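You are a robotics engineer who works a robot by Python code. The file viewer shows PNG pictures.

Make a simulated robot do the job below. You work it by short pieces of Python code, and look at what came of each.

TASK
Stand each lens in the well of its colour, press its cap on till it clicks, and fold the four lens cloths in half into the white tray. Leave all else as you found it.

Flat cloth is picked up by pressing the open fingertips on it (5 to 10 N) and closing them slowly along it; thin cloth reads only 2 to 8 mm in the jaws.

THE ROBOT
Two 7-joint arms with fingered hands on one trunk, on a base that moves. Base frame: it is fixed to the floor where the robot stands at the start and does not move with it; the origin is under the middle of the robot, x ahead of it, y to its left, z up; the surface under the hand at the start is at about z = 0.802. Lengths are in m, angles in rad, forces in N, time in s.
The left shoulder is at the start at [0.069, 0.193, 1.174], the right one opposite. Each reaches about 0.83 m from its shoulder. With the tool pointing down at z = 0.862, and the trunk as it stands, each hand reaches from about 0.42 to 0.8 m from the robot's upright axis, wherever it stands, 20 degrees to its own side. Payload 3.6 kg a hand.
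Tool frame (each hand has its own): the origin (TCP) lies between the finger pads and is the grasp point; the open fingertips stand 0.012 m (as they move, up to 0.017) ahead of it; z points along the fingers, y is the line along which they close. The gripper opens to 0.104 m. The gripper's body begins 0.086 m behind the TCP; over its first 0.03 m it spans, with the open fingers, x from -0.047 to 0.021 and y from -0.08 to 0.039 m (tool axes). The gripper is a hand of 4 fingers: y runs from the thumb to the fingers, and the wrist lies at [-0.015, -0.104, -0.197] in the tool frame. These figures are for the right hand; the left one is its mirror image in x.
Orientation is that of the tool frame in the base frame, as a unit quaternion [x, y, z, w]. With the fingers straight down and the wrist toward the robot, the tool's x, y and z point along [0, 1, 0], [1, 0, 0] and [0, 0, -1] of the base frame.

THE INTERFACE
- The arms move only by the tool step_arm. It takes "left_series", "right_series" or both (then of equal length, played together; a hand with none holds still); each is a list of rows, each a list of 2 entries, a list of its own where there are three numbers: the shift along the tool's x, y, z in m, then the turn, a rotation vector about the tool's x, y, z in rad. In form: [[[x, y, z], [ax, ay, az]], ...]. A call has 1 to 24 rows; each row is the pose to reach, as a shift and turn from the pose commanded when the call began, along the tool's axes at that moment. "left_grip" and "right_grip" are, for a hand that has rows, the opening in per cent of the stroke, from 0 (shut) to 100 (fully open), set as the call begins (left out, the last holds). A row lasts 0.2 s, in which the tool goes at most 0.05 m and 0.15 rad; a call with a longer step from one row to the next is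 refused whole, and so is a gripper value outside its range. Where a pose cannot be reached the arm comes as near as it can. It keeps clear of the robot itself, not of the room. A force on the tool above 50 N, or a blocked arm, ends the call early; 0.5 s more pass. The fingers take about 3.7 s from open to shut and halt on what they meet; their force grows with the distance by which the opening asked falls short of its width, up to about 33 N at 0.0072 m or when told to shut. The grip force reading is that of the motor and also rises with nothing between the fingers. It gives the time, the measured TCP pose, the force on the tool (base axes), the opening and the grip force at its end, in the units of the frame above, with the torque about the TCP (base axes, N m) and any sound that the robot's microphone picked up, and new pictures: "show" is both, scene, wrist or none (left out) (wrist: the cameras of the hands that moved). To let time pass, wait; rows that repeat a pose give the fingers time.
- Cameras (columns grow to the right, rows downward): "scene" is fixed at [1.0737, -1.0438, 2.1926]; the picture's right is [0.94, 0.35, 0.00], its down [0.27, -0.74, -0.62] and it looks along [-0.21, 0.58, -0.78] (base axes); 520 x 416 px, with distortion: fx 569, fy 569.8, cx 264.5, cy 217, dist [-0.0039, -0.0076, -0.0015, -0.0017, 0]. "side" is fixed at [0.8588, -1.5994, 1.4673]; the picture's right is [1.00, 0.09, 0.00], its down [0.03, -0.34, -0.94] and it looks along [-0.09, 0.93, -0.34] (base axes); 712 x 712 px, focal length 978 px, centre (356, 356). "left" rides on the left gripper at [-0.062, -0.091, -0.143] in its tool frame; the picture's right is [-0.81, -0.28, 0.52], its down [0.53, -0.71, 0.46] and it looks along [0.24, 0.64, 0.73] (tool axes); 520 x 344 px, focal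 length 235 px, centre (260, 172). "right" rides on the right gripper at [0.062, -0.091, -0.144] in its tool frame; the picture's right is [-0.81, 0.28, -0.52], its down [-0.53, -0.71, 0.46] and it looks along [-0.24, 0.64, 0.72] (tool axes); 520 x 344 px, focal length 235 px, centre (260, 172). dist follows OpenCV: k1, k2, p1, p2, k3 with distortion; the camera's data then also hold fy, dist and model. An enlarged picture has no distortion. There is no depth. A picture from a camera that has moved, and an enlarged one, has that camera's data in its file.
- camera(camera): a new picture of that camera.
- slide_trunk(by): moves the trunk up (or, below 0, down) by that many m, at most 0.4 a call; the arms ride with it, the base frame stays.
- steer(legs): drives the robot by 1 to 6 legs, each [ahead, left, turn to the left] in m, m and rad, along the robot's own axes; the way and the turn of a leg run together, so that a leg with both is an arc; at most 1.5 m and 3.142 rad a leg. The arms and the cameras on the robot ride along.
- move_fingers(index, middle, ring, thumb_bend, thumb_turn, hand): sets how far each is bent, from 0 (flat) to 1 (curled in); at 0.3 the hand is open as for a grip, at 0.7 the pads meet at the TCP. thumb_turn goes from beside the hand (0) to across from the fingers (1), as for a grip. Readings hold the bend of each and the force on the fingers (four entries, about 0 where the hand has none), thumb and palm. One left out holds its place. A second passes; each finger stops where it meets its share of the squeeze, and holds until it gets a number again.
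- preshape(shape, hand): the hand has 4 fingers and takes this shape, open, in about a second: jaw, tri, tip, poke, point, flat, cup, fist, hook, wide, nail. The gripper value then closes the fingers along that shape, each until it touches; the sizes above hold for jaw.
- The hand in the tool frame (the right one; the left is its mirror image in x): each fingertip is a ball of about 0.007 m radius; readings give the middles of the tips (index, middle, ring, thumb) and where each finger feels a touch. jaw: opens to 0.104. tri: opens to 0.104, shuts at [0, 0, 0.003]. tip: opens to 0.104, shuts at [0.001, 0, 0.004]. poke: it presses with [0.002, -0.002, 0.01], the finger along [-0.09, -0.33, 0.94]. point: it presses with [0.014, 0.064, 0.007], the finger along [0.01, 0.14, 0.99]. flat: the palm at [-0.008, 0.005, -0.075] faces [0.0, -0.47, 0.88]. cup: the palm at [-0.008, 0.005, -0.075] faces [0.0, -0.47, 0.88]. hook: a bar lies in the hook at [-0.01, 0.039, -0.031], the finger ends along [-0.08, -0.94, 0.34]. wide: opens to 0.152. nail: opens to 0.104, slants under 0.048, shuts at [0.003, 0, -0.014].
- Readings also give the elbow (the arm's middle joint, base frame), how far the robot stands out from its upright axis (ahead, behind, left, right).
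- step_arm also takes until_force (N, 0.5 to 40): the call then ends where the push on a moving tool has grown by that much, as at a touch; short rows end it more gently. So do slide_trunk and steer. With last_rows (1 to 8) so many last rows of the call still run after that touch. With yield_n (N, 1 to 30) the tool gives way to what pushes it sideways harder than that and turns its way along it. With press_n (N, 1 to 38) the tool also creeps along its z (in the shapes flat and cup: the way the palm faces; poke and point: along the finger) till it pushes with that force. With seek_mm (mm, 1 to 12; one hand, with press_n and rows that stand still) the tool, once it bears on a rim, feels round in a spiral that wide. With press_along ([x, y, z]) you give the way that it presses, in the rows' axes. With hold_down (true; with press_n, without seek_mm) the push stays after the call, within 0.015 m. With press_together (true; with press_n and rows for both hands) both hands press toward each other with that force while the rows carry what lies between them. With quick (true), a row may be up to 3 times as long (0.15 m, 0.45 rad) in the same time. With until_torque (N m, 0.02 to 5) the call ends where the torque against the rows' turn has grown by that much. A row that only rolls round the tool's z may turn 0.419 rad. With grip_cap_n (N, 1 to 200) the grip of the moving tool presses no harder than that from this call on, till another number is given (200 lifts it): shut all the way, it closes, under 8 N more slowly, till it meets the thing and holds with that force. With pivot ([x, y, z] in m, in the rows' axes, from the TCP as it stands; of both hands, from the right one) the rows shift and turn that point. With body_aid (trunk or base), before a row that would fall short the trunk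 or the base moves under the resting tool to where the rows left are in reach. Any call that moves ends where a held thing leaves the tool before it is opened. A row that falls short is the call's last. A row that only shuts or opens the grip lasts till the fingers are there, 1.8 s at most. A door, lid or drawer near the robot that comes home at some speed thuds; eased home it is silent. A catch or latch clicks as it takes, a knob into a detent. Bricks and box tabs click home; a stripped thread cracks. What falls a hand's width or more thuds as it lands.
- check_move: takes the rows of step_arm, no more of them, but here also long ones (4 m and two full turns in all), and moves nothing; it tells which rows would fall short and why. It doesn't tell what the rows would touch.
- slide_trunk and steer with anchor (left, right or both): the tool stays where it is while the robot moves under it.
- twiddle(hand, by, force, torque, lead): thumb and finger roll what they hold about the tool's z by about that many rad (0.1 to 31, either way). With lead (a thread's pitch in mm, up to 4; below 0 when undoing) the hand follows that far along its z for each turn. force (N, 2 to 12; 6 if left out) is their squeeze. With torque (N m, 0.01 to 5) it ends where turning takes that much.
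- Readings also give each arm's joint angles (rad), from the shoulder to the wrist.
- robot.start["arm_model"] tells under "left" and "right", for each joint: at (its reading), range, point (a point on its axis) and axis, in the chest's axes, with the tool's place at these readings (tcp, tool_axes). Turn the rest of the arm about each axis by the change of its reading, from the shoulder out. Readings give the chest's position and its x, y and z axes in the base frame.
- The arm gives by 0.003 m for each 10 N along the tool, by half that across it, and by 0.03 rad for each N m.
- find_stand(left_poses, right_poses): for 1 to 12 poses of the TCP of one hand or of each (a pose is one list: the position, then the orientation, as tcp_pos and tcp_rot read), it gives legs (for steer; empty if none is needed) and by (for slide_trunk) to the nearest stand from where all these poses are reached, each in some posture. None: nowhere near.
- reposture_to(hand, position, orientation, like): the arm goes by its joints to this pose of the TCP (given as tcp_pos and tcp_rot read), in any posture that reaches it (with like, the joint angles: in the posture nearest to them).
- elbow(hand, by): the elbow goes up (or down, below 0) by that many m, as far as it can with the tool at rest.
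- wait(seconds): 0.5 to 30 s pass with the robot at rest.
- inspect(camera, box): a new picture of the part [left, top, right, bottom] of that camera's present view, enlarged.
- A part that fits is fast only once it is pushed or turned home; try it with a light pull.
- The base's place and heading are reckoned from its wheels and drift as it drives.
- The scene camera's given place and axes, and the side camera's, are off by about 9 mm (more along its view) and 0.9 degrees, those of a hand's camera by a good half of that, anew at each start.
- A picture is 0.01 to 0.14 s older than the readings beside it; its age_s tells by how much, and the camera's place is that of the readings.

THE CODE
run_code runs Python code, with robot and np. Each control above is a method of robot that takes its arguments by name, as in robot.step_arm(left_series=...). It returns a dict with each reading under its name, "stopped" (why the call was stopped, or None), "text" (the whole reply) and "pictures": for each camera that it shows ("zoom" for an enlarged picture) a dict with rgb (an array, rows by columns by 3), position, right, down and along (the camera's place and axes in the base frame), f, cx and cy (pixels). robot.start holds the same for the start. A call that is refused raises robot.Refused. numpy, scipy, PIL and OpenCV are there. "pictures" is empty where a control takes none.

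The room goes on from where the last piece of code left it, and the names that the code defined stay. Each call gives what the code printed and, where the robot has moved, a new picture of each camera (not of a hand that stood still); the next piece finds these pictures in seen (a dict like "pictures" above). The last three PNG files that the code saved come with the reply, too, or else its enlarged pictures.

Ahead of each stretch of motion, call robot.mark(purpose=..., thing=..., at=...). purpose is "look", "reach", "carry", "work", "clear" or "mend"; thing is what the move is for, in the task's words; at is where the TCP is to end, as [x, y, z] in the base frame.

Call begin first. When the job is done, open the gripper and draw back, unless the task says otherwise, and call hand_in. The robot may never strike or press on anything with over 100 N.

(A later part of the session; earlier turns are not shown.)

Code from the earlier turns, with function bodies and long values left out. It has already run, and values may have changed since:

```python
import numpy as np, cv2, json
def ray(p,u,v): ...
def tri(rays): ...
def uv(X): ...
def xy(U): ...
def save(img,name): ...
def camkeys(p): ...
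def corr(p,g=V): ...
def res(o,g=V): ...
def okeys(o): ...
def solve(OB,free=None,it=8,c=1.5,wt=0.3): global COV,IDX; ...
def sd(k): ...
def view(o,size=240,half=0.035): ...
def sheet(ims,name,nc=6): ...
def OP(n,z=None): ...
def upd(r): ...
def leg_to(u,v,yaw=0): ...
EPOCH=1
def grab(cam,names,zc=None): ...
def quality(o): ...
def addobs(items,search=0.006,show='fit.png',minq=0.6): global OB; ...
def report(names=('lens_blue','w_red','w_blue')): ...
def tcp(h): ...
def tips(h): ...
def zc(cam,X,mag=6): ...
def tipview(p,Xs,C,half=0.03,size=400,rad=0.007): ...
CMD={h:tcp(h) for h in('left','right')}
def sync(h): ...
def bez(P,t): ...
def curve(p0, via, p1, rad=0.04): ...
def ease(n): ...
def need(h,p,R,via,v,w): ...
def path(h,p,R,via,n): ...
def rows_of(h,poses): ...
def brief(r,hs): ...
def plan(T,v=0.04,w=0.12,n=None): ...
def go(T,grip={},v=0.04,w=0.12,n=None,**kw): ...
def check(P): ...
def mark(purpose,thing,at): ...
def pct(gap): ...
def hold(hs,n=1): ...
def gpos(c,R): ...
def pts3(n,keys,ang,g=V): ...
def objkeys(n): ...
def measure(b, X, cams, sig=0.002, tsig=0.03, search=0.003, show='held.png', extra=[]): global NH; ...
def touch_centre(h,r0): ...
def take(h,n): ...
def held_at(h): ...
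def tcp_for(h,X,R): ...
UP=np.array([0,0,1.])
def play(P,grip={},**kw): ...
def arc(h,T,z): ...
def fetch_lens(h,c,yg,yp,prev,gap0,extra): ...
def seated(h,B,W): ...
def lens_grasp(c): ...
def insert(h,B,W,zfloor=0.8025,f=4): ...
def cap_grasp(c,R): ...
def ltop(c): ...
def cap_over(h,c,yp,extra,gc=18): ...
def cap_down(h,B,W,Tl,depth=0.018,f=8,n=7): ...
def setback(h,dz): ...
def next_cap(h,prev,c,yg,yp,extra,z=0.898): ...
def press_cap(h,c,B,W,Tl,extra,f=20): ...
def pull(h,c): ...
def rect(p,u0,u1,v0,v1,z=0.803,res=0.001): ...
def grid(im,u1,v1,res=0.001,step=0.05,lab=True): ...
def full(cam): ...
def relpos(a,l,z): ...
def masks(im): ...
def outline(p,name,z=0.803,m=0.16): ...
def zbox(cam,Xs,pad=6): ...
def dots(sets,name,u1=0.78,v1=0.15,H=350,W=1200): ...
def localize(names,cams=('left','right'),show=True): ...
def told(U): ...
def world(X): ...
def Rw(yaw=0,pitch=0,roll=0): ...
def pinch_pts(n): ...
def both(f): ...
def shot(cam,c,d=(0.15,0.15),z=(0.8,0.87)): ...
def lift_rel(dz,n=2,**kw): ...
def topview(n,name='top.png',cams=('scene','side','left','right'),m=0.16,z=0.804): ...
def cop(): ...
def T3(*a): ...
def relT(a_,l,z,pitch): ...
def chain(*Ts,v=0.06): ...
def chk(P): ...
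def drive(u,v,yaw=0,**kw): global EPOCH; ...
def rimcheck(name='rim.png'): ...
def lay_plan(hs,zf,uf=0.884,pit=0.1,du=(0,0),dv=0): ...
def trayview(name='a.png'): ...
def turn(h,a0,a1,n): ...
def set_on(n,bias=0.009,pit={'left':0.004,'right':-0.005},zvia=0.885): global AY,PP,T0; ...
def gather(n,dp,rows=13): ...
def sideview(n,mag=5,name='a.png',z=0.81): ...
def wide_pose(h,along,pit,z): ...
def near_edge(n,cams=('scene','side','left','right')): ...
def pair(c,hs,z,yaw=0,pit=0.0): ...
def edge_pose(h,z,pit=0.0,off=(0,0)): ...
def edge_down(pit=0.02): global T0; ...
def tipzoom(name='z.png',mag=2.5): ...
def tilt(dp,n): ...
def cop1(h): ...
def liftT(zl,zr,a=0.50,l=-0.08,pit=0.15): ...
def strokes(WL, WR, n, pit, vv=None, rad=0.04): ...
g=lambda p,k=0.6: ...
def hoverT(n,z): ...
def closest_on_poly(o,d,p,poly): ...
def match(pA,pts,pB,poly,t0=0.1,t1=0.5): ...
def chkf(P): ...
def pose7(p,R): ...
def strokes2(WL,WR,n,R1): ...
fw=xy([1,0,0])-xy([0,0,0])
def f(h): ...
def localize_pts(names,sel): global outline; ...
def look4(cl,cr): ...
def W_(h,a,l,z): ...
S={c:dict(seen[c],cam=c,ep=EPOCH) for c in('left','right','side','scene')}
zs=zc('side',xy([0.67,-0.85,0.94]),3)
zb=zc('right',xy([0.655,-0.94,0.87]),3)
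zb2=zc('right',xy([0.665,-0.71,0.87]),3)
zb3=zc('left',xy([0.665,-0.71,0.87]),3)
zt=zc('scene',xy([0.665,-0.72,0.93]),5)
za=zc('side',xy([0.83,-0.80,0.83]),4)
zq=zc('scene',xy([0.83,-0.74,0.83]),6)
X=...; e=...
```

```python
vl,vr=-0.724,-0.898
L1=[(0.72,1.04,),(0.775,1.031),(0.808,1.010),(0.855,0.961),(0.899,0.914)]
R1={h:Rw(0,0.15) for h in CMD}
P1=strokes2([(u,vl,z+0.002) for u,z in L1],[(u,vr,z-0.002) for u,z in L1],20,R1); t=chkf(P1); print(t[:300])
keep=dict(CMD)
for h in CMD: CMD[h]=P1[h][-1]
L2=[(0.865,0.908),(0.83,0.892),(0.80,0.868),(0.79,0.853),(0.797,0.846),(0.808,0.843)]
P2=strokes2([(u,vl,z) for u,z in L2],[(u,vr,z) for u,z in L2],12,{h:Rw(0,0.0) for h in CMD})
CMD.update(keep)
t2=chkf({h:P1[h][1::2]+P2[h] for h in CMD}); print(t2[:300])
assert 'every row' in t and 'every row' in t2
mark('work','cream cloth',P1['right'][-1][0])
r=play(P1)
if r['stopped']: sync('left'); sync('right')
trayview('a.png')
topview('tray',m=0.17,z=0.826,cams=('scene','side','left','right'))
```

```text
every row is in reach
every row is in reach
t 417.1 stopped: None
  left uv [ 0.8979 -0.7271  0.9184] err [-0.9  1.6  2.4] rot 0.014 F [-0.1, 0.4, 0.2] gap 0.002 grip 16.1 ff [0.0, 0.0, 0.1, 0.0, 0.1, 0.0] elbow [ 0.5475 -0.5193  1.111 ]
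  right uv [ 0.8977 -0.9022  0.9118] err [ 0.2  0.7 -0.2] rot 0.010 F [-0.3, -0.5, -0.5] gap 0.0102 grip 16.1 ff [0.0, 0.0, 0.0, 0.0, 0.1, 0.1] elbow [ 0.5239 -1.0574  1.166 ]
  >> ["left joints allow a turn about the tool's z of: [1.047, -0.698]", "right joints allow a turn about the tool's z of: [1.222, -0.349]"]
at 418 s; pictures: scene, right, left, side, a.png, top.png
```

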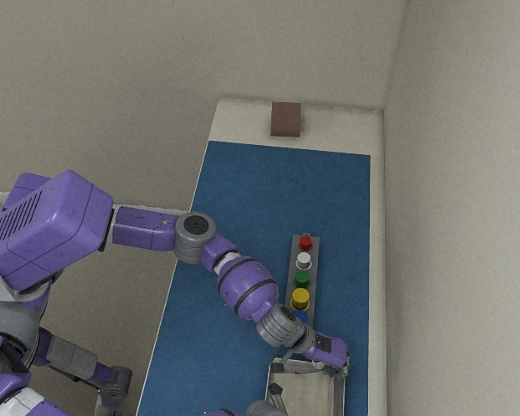

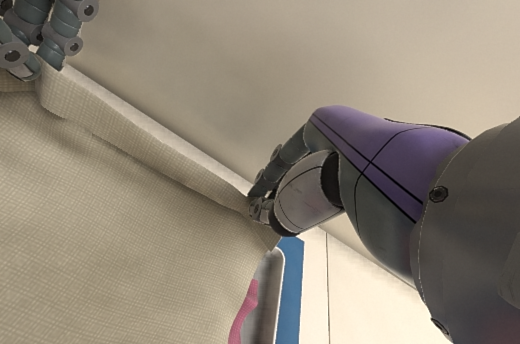

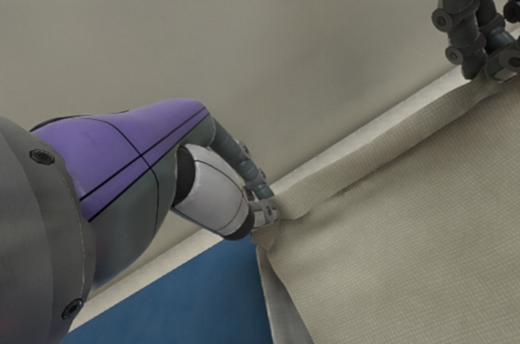

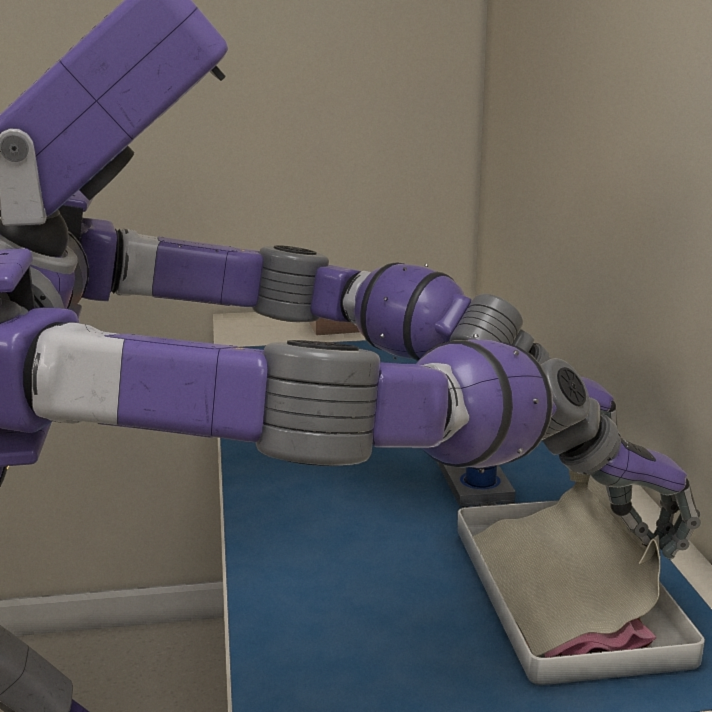

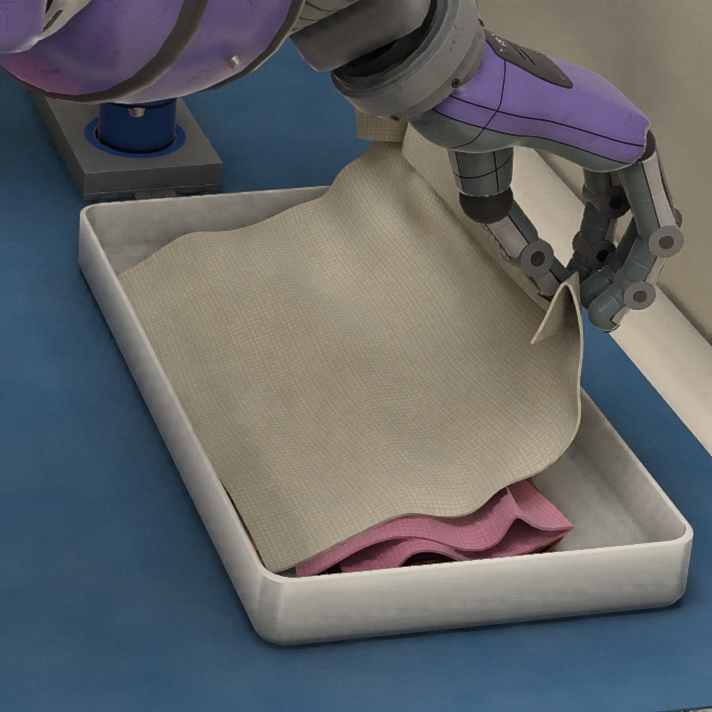

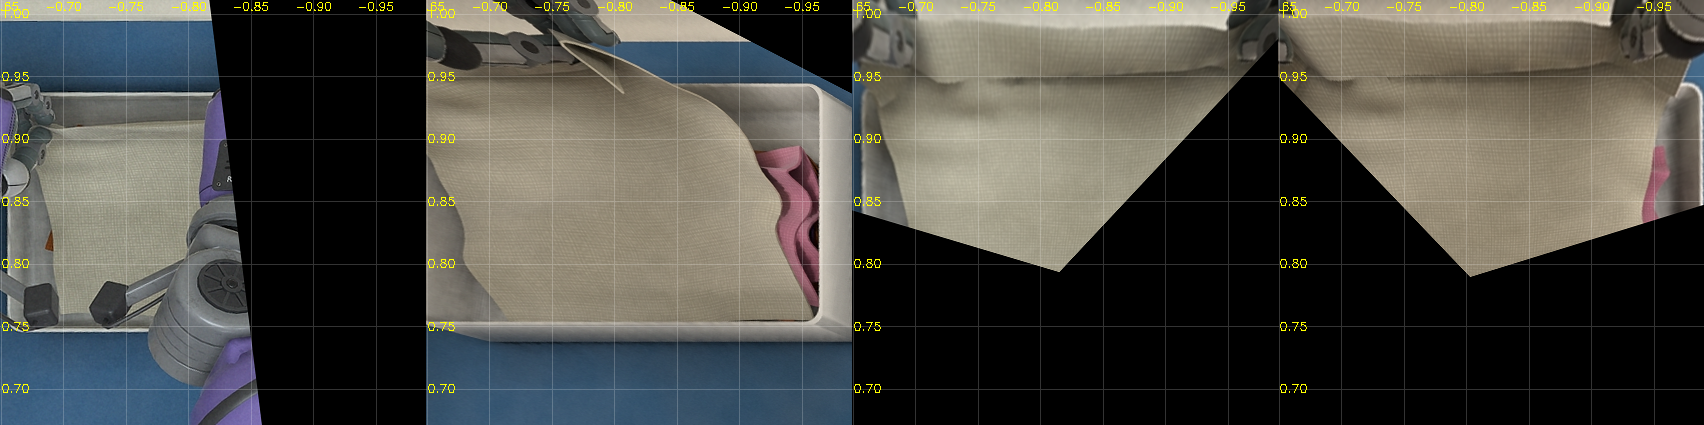

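```python
zq=zc('scene',xy([0.78,-0.74,0.82]),6); za=zc('side',xy([0.79,-0.74,0.82]),6); zr_=zc('side',xy([0.79,-0.92,0.82]),6)
save(g(zq,0.9),'a.png'); save(g(za,0.9),'b.png'); save(g(zr_,0.9),'z.png')
```

```text
at 421 s; pictures: a.png, b.png, z.png
```

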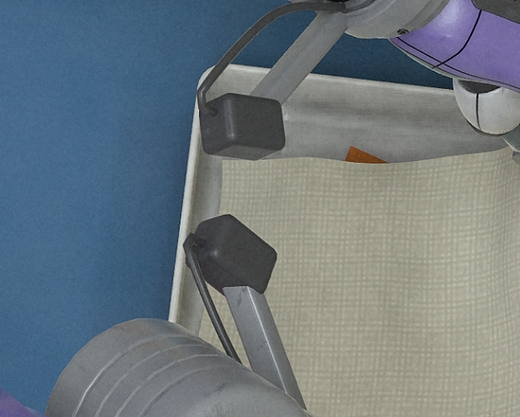

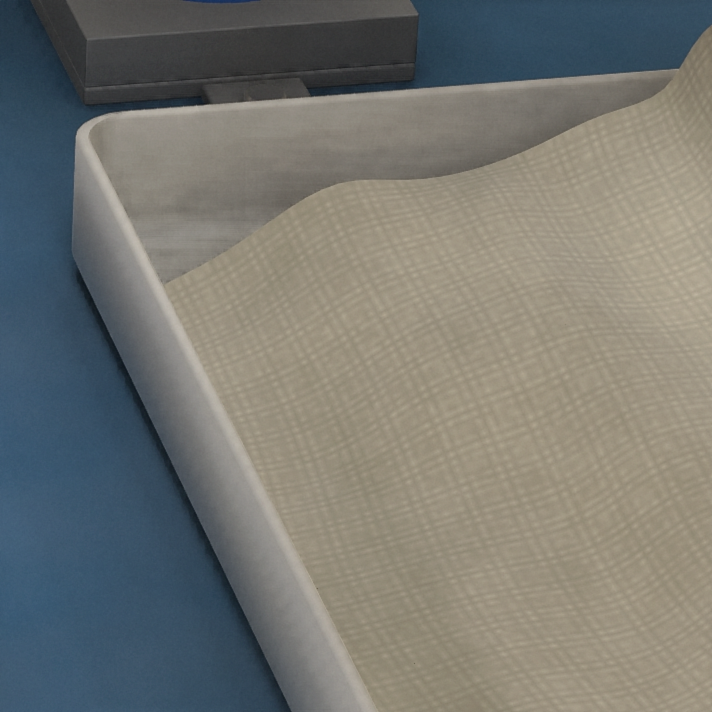

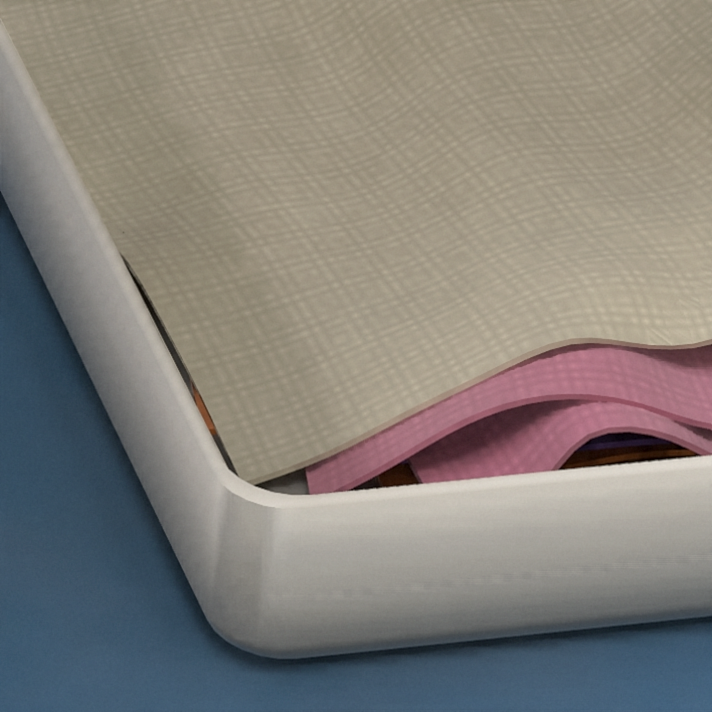

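```python
o,d=ray(corr(zq),222,157); print('hem left',uv(o+d*(0.812-o[2])/d[2]))
o,d=ray(corr(zr_),243,480); print('hem right',uv(o+d*(0.815-o[2])/d[2]))
L2=[(0.868,0.911,0.3),(0.835,0.897,0.6),(0.804,0.875,0.9),(0.786,0.857,1),(0.787,0.850,1),(0.796,0.845,1)]
P2=strokes2([(u,-0.724-0.008*k,z+0.002*k) for u,z,k in L2],[(u,-0.898-0.008*k,z-0.003*k) for u,z,k in L2],16,{h:Rw(0,0.0) for h in CMD})
t=chkf(P2); print(t[:200]); assert 'every row' in t
mark('work','cream cloth',P2['right'][-1][0])
r=play(P2)
if r['stopped']: sync('left'); sync('right')
za=zc('left',xy([0.785,-0.74,0.83]),2.2); zb=zc('right',xy([0.785,-0.89,0.83]),2.2); zc1=zc('left',xy([0.785,-0.83,0.83]),2.2); zd=zc('right',xy([0.785,-0.78,0.83]),2.2)
sheet([g(za,0.9),g(zb,0.9),g(zc1,0.9),g(zd,0.9)],'z.png',2)
zs=zc('side',xy([0.815,-0.86,0.835]),4.5); save(g(zs,0.9),'a.png')
topview('tray',m=0.17,z=0.826,cams=('scene','side','left','right'))
```

```text
hem left [ 0.7594 -0.6907  0.812 ]
hem right [ 0.7611 -0.9444  0.815 ]
every row is in reach
t 427.6 stopped: None
  left uv [ 0.7947 -0.7346  0.8492] err [-1.   1.5  2.2] rot 0.012 F [-0.3, 0.5, 0.4] gap 0.002 grip 16.6 ff [0.0, 0.0, 0.0, 0.1, 0.1, 0.1] elbow [ 0.5319 -0.4784  1.077 ]
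  right uv [ 0.7946 -0.911   0.8423] err [ 0.4 -0.6  0.3] rot 0.012 F [-0.3, -0.4, -0.4] gap 0.0102 grip 16.4 ff [0.0, 0.1, 0.0, 0.0, 0.1, 0.0] elbow [ 0.4964 -1.1062  1.153 ]
  >> ["left joints allow a turn about the tool's z of: [1.571, -1.222]", "right joints allow a turn about the tool's z of: [1.745, -0.349]"]
at 429 s; pictures: scene, right, left, side, z.png, a.png, top.png
```

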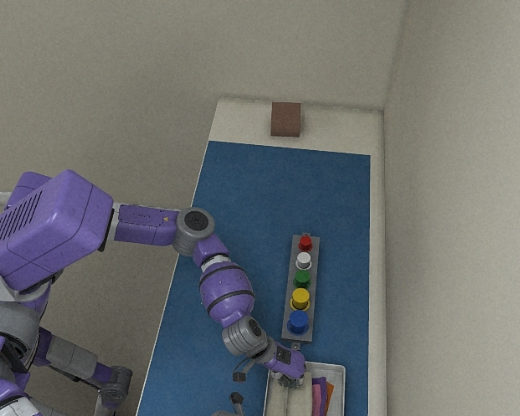

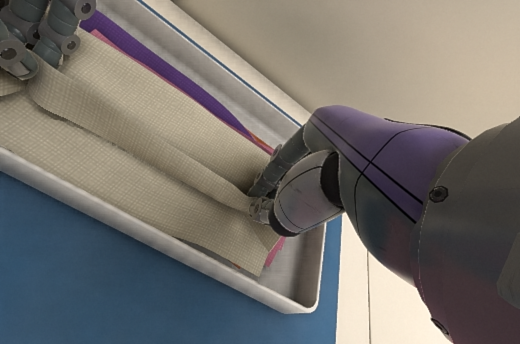

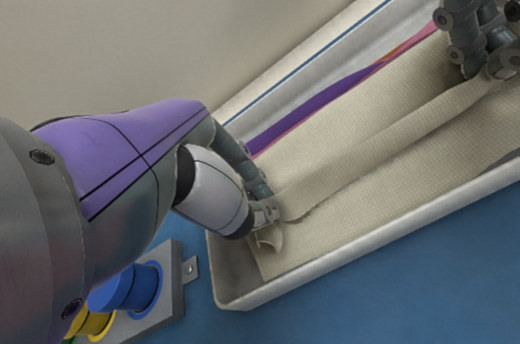

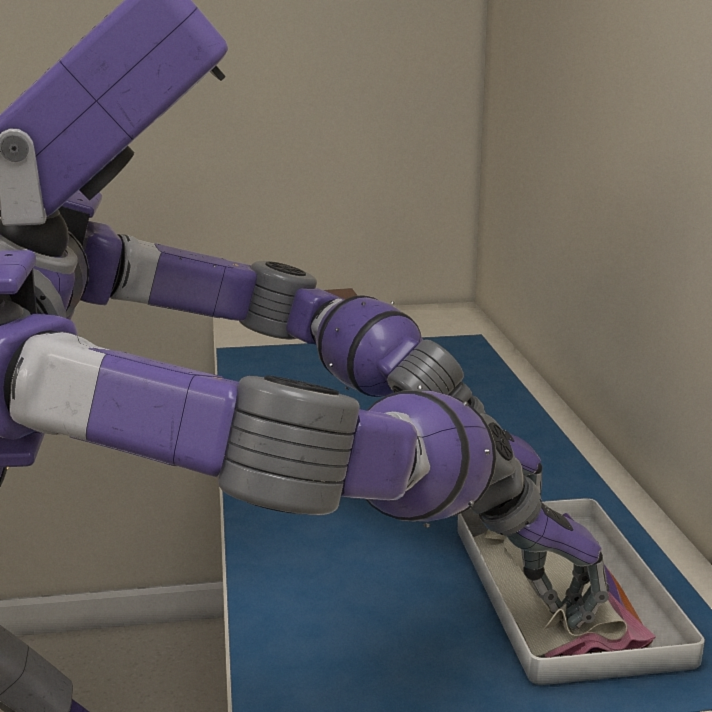

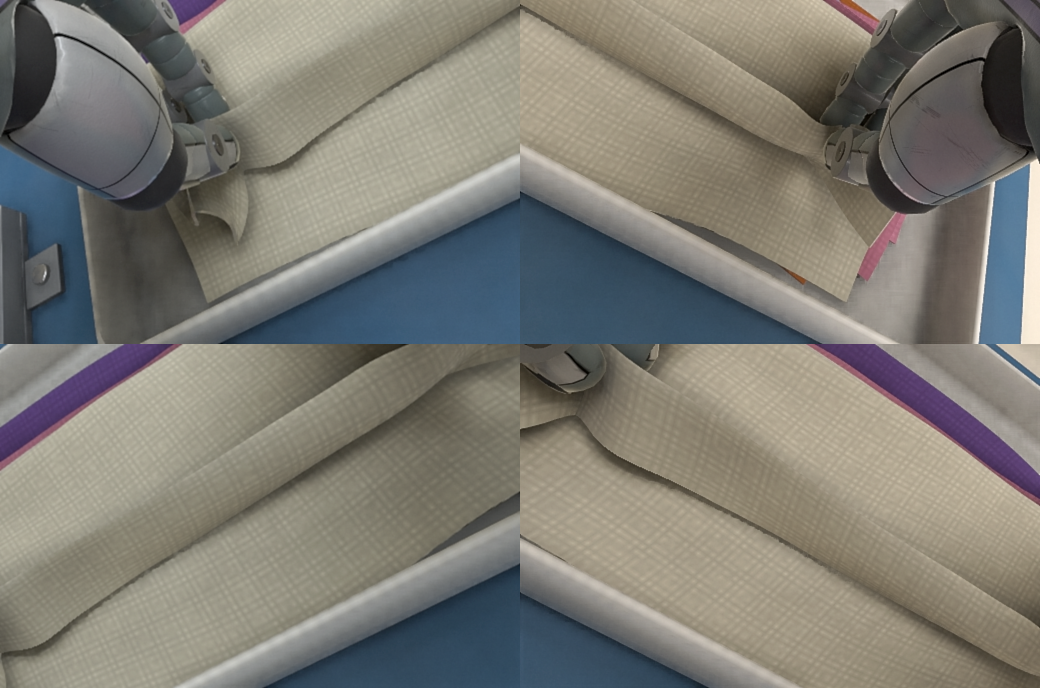

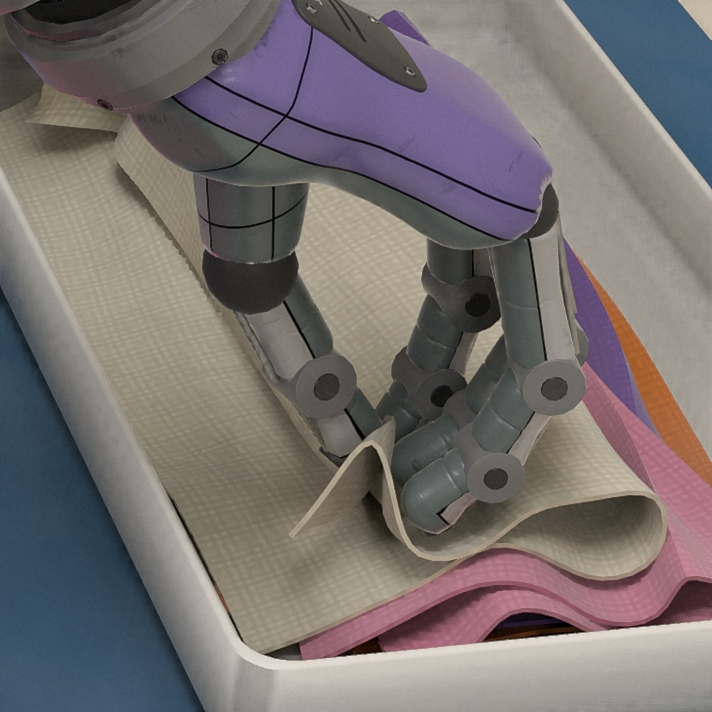

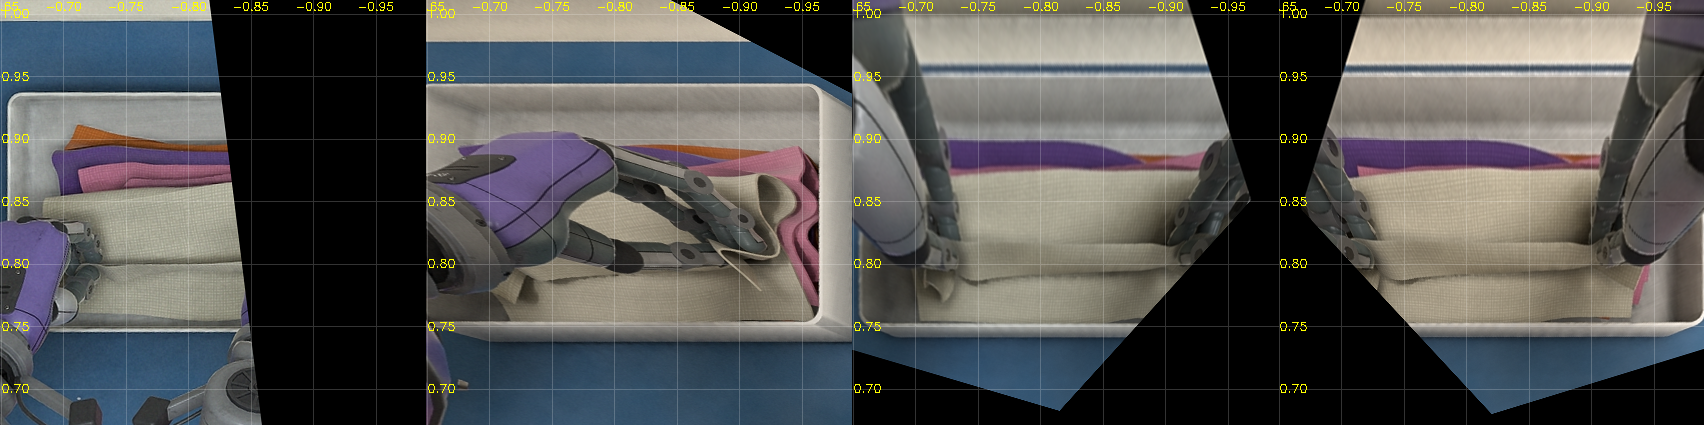

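```python
vl,vr=-0.732,-0.906
P3=strokes2([(0.787,vl,0.850),(0.779,vl,0.848),(0.782,vl,0.843),(0.792,vl,0.841)],[(0.786,vr,0.846),(0.776,vr,0.843),(0.779,vr,0.837),(0.790,vr,0.835)],9,{h:Rw(0,0.0) for h in CMD})
t=chkf(P3); print(t[:200]); assert 'every row' in t
mark('work','cream cloth',P3['right'][-1][0])
r=play(P3)
if r['stopped']: sync('left'); sync('right')
def look_tray():
    za=zc('left',xy([0.785,-0.74,0.83]),2.2); zb=zc('right',xy([0.785,-0.89,0.83]),2.2); zc1=zc('left',xy([0.785,-0.83,0.83]),2.2); zd=zc('right',xy([0.785,-0.78,0.83]),2.2)
    sheet([g(za,0.9),g(zb,0.9),g(zc1,0.9),g(zd,0.9)],'z.png',2)
    zs=zc('side',xy([0.815,-0.86,0.835]),4.5); save(g(zs,0.9),'a.png')
    topview('tray',m=0.17,z=0.824,cams=('scene','side','left','right'))
look_tray()
```

```text
every row is in reach
t 434.3 stopped: None
  left uv [ 0.7909 -0.7345  0.843 ] err [-0.8  1.6  2. ] rot 0.012 F [-0.3, 0.5, 0.2] gap 0.002 grip 16.4 ff [0.0, 0.0, 0.0, 0.1, 0.0, 0.0] elbow [ 0.5302 -0.4769  1.072 ]
  right uv [ 0.7881 -0.9101  0.8351] err [-0.3  0.1  0.1] rot 0.012 F [-0.6, -0.5, 0.5] gap 0.0102 grip 15.8 ff [0.0, 0.1, 0.0, 0.0, 0.0, 0.1] elbow [ 0.4937 -1.1086  1.149 ]
  >> ["left joints allow a turn about the tool's z of: [1.745, -1.222]", "right joints allow a turn about the tool's z of: [1.745, -0.349]"]
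at 436 s; pictures: scene, right, left, side, z.png, a.png, top.png
```

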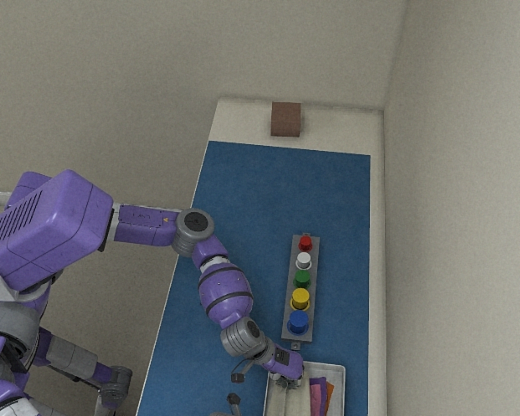

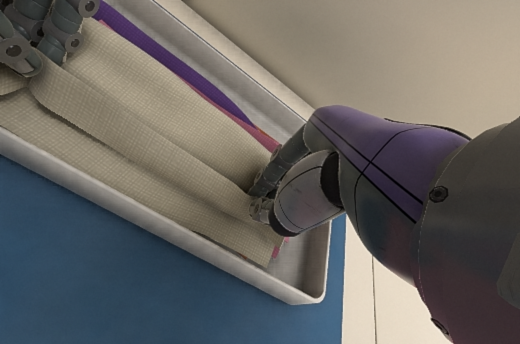

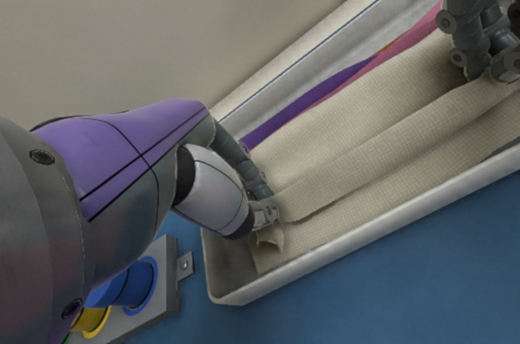

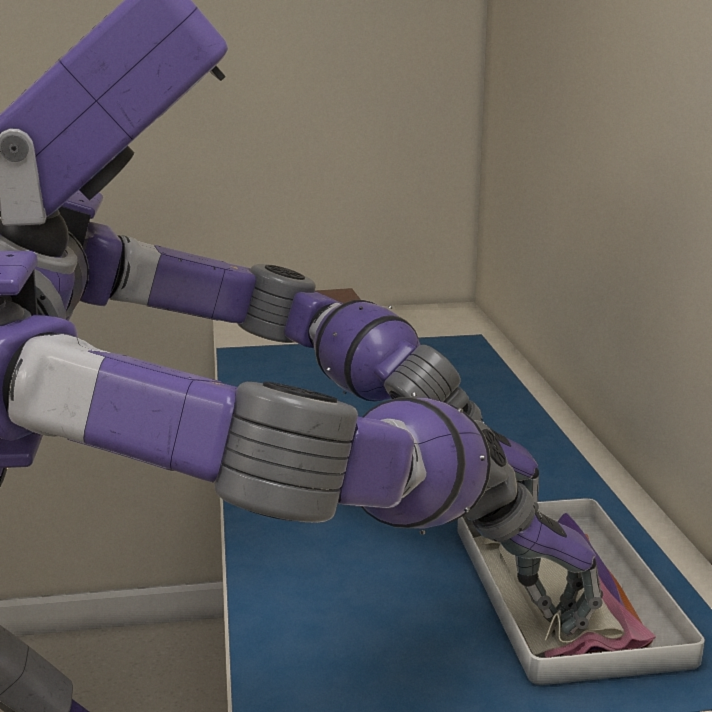

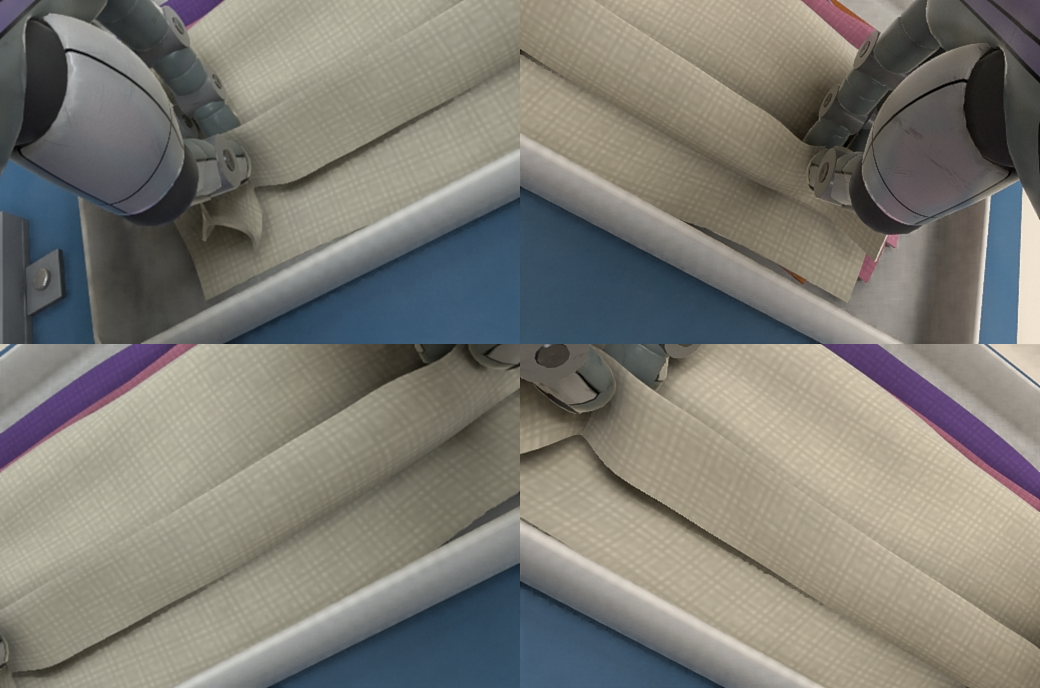

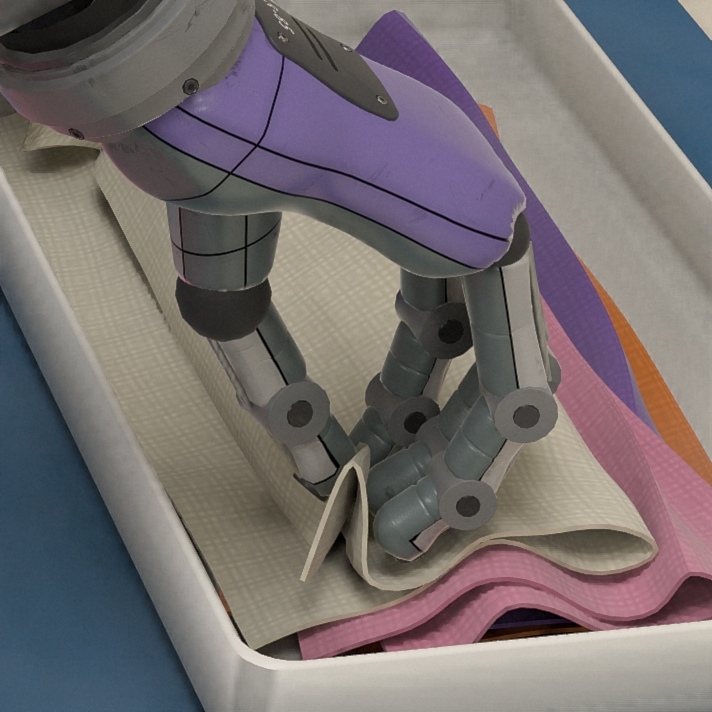

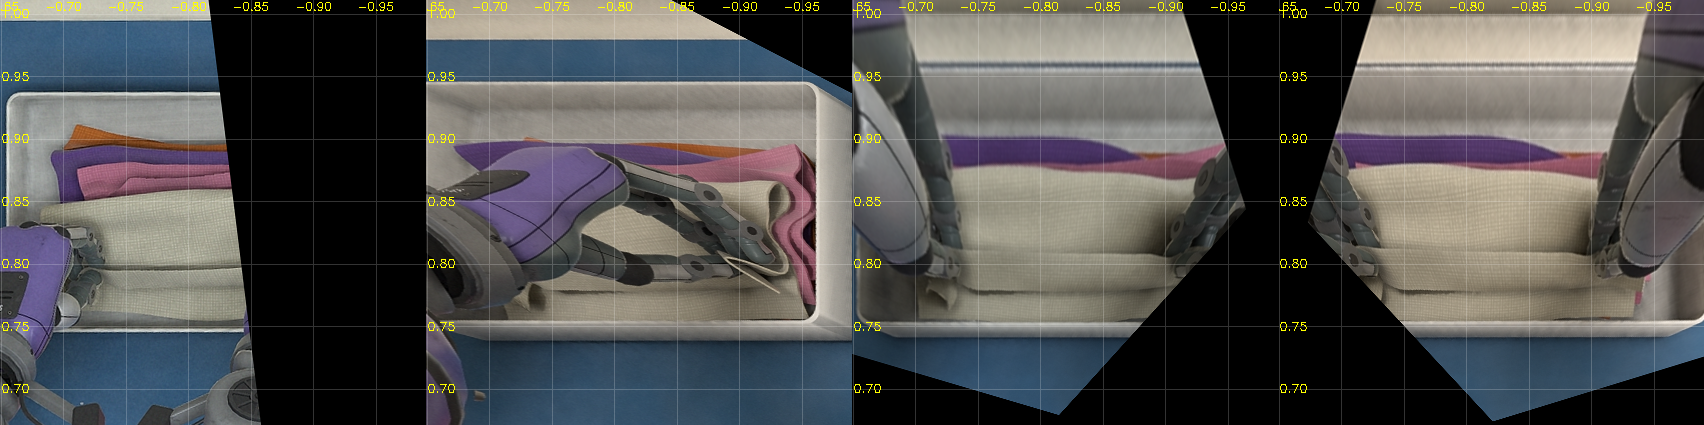

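```python
mark('clear','cream cloth',CMD['right'][0]+UP*0.003+fw*0.006)
r=play(both(lambda h:[(CMD[h][0]+(UP*0.003+fw*0.006)*s,CMD[h][1]) for s in (0.2,0.5,0.8,1,1)]),{'left':pct(0.030),'right':pct(0.030)})
if r['stopped']: sync('left'); sync('right')
look_tray()
```

```text
t 436.8 stopped: None
  left uv [ 0.7969 -0.7349  0.8458] err [-0.7  1.2  1.8] rot 0.014 F [0.1, 0.3, 0.4] gap 0.031 grip 0.0 ff [0.0, 0.1, 0.0, 0.0, 0.1, 0.0] elbow [ 0.5314 -0.4803  1.074 ]
  right uv [ 0.7943 -0.9107  0.8381] err [ 0.  -0.5  0.1] rot 0.012 F [-0.2, -0.5, -0.4] gap 0.029 grip 0.0 ff [0.0, 0.0, 0.1, 0.1, 0.0, 0.1] elbow [ 0.4964 -1.1062  1.15  ]
  >> ["left joints allow a turn about the tool's z of: [1.571, -1.222]", "right joints allow a turn about the tool's z of: [1.745, -0.349]"]
at 437 s; pictures: scene, right, left, side, z.png, a.png, top.png
```

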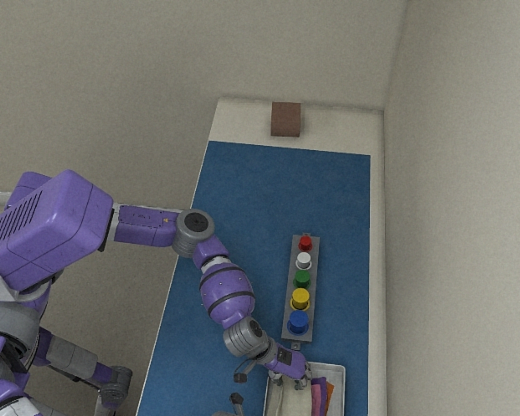

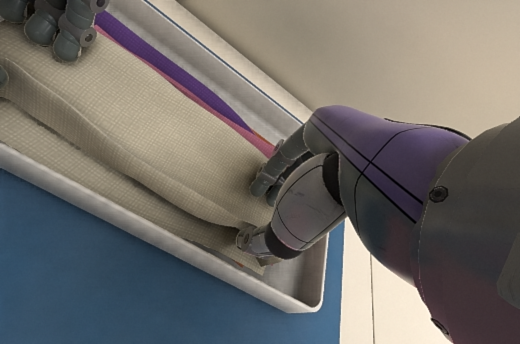

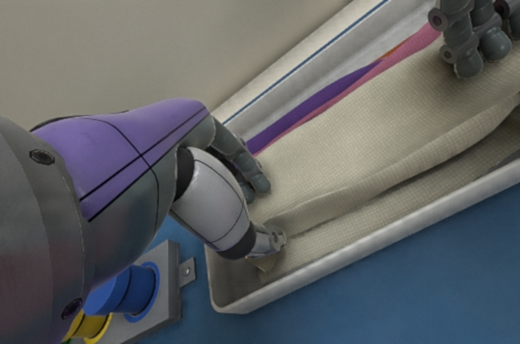

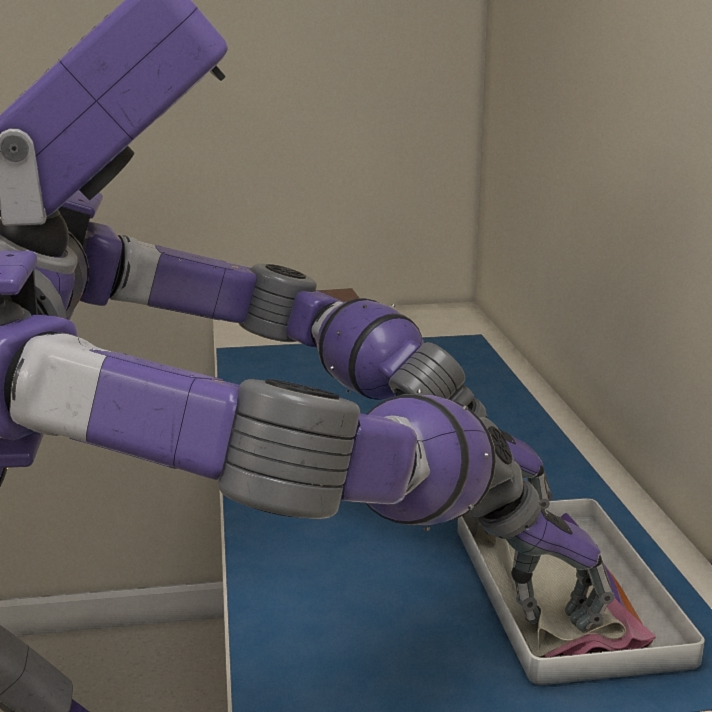

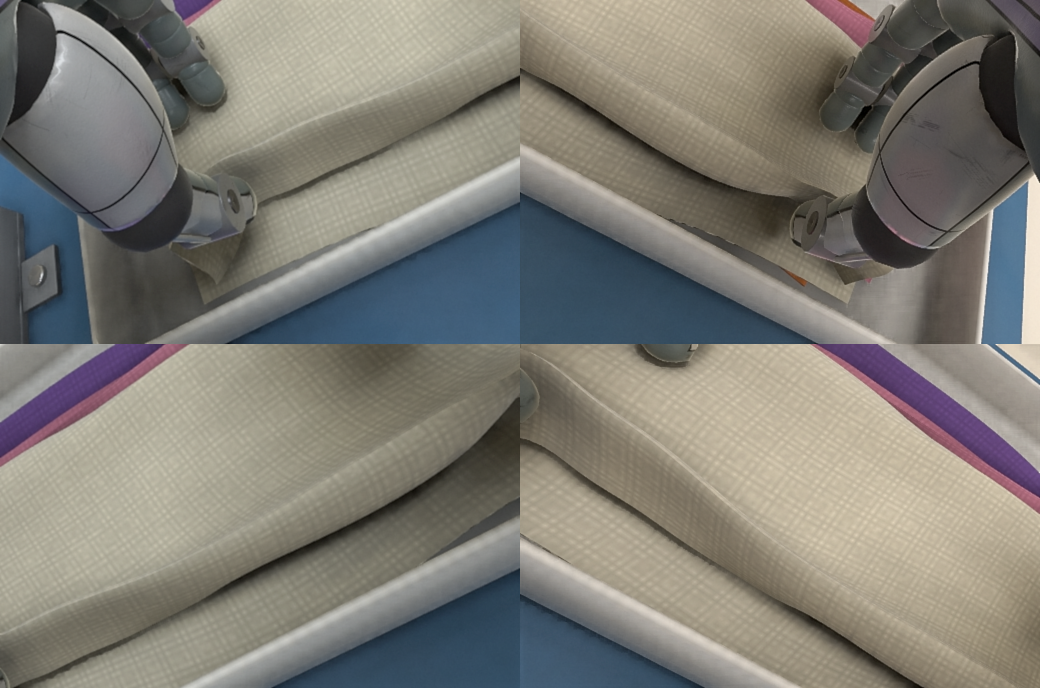

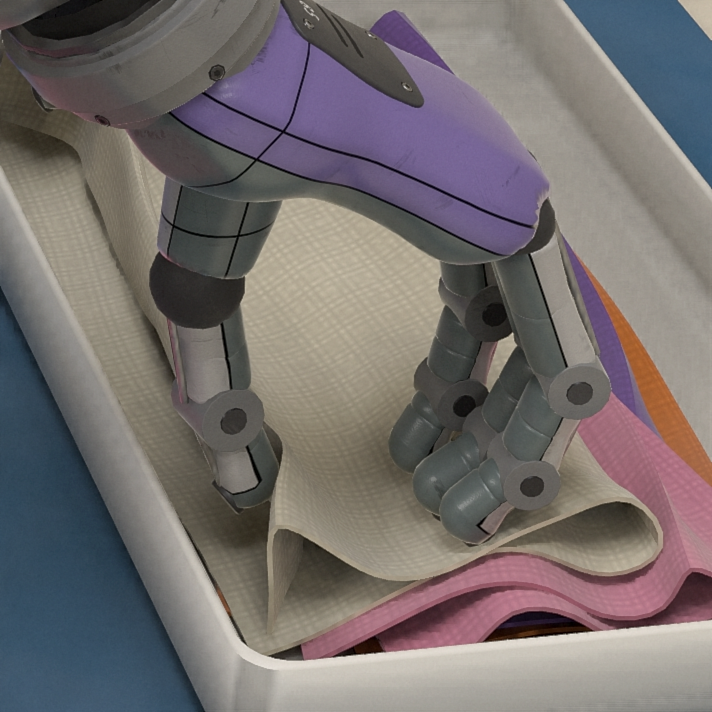

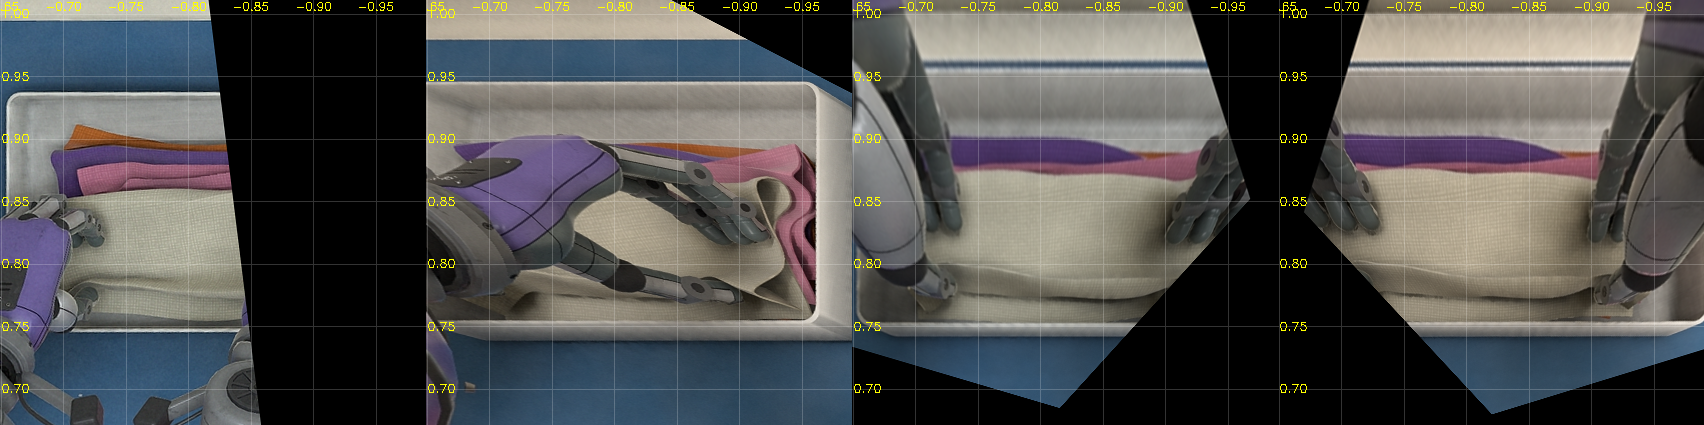

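```python
P=plan(both(lambda h:(told([0.828,vl if h=='left' else vr,0.885]),Rw(0,0.0),[np.r_[CMD[h][0][:2],0.875]])),v=0.02); t=chkf(P); print(t[:200]); assert 'every row' in t
mark('clear','cream cloth',P['right'][-1][0])
r=play(P)
za=zc('side',xy([0.82,-0.90,0.835]),5); zb=zc('side',xy([0.82,-0.74,0.835]),5); zq=zc('scene',xy([0.83,-0.74,0.83]),6)
save(g(za,0.9),'a.png')
zl=zc('left',xy([0.81,-0.75,0.83]),1.6); zr=zc('right',xy([0.81,-0.89,0.83]),1.6); sheet([g(zl,0.9),g(zr,0.9)],'z.png',2)
topview('tray',m=0.17,z=0.832,cams=('scene','side','left','right'))
```

```text
every row is in reach
t 438.4 stopped: None
  left uv [ 0.8267 -0.7349  0.8877] err [-1.   1.3  2.7] rot 0.012 F [-0.3, 0.4, 0.2] gap 0.031 grip 0.1 ff [0.0, 0.0, 0.1, 0.1, 0.1, 0.0] elbow [ 0.5406 -0.4929  1.098 ]
  right uv [ 0.8261 -0.9104  0.8848] err [-0.3 -0.  -0.2] rot 0.012 F [-0.3, -0.7, -0.4] gap 0.029 grip 0.1 ff [0.1, 0.1, 0.1, 0.1, 0.0, 0.0] elbow [ 0.5048 -1.0928  1.17  ]
  >> ["left joints allow a turn about the tool's z of: [1.396, -1.047]", "right joints allow a turn about the tool's z of: [1.396, -0.349]"]
at 438 s; pictures: scene, right, left, side, a.png, z.png, top.png
```

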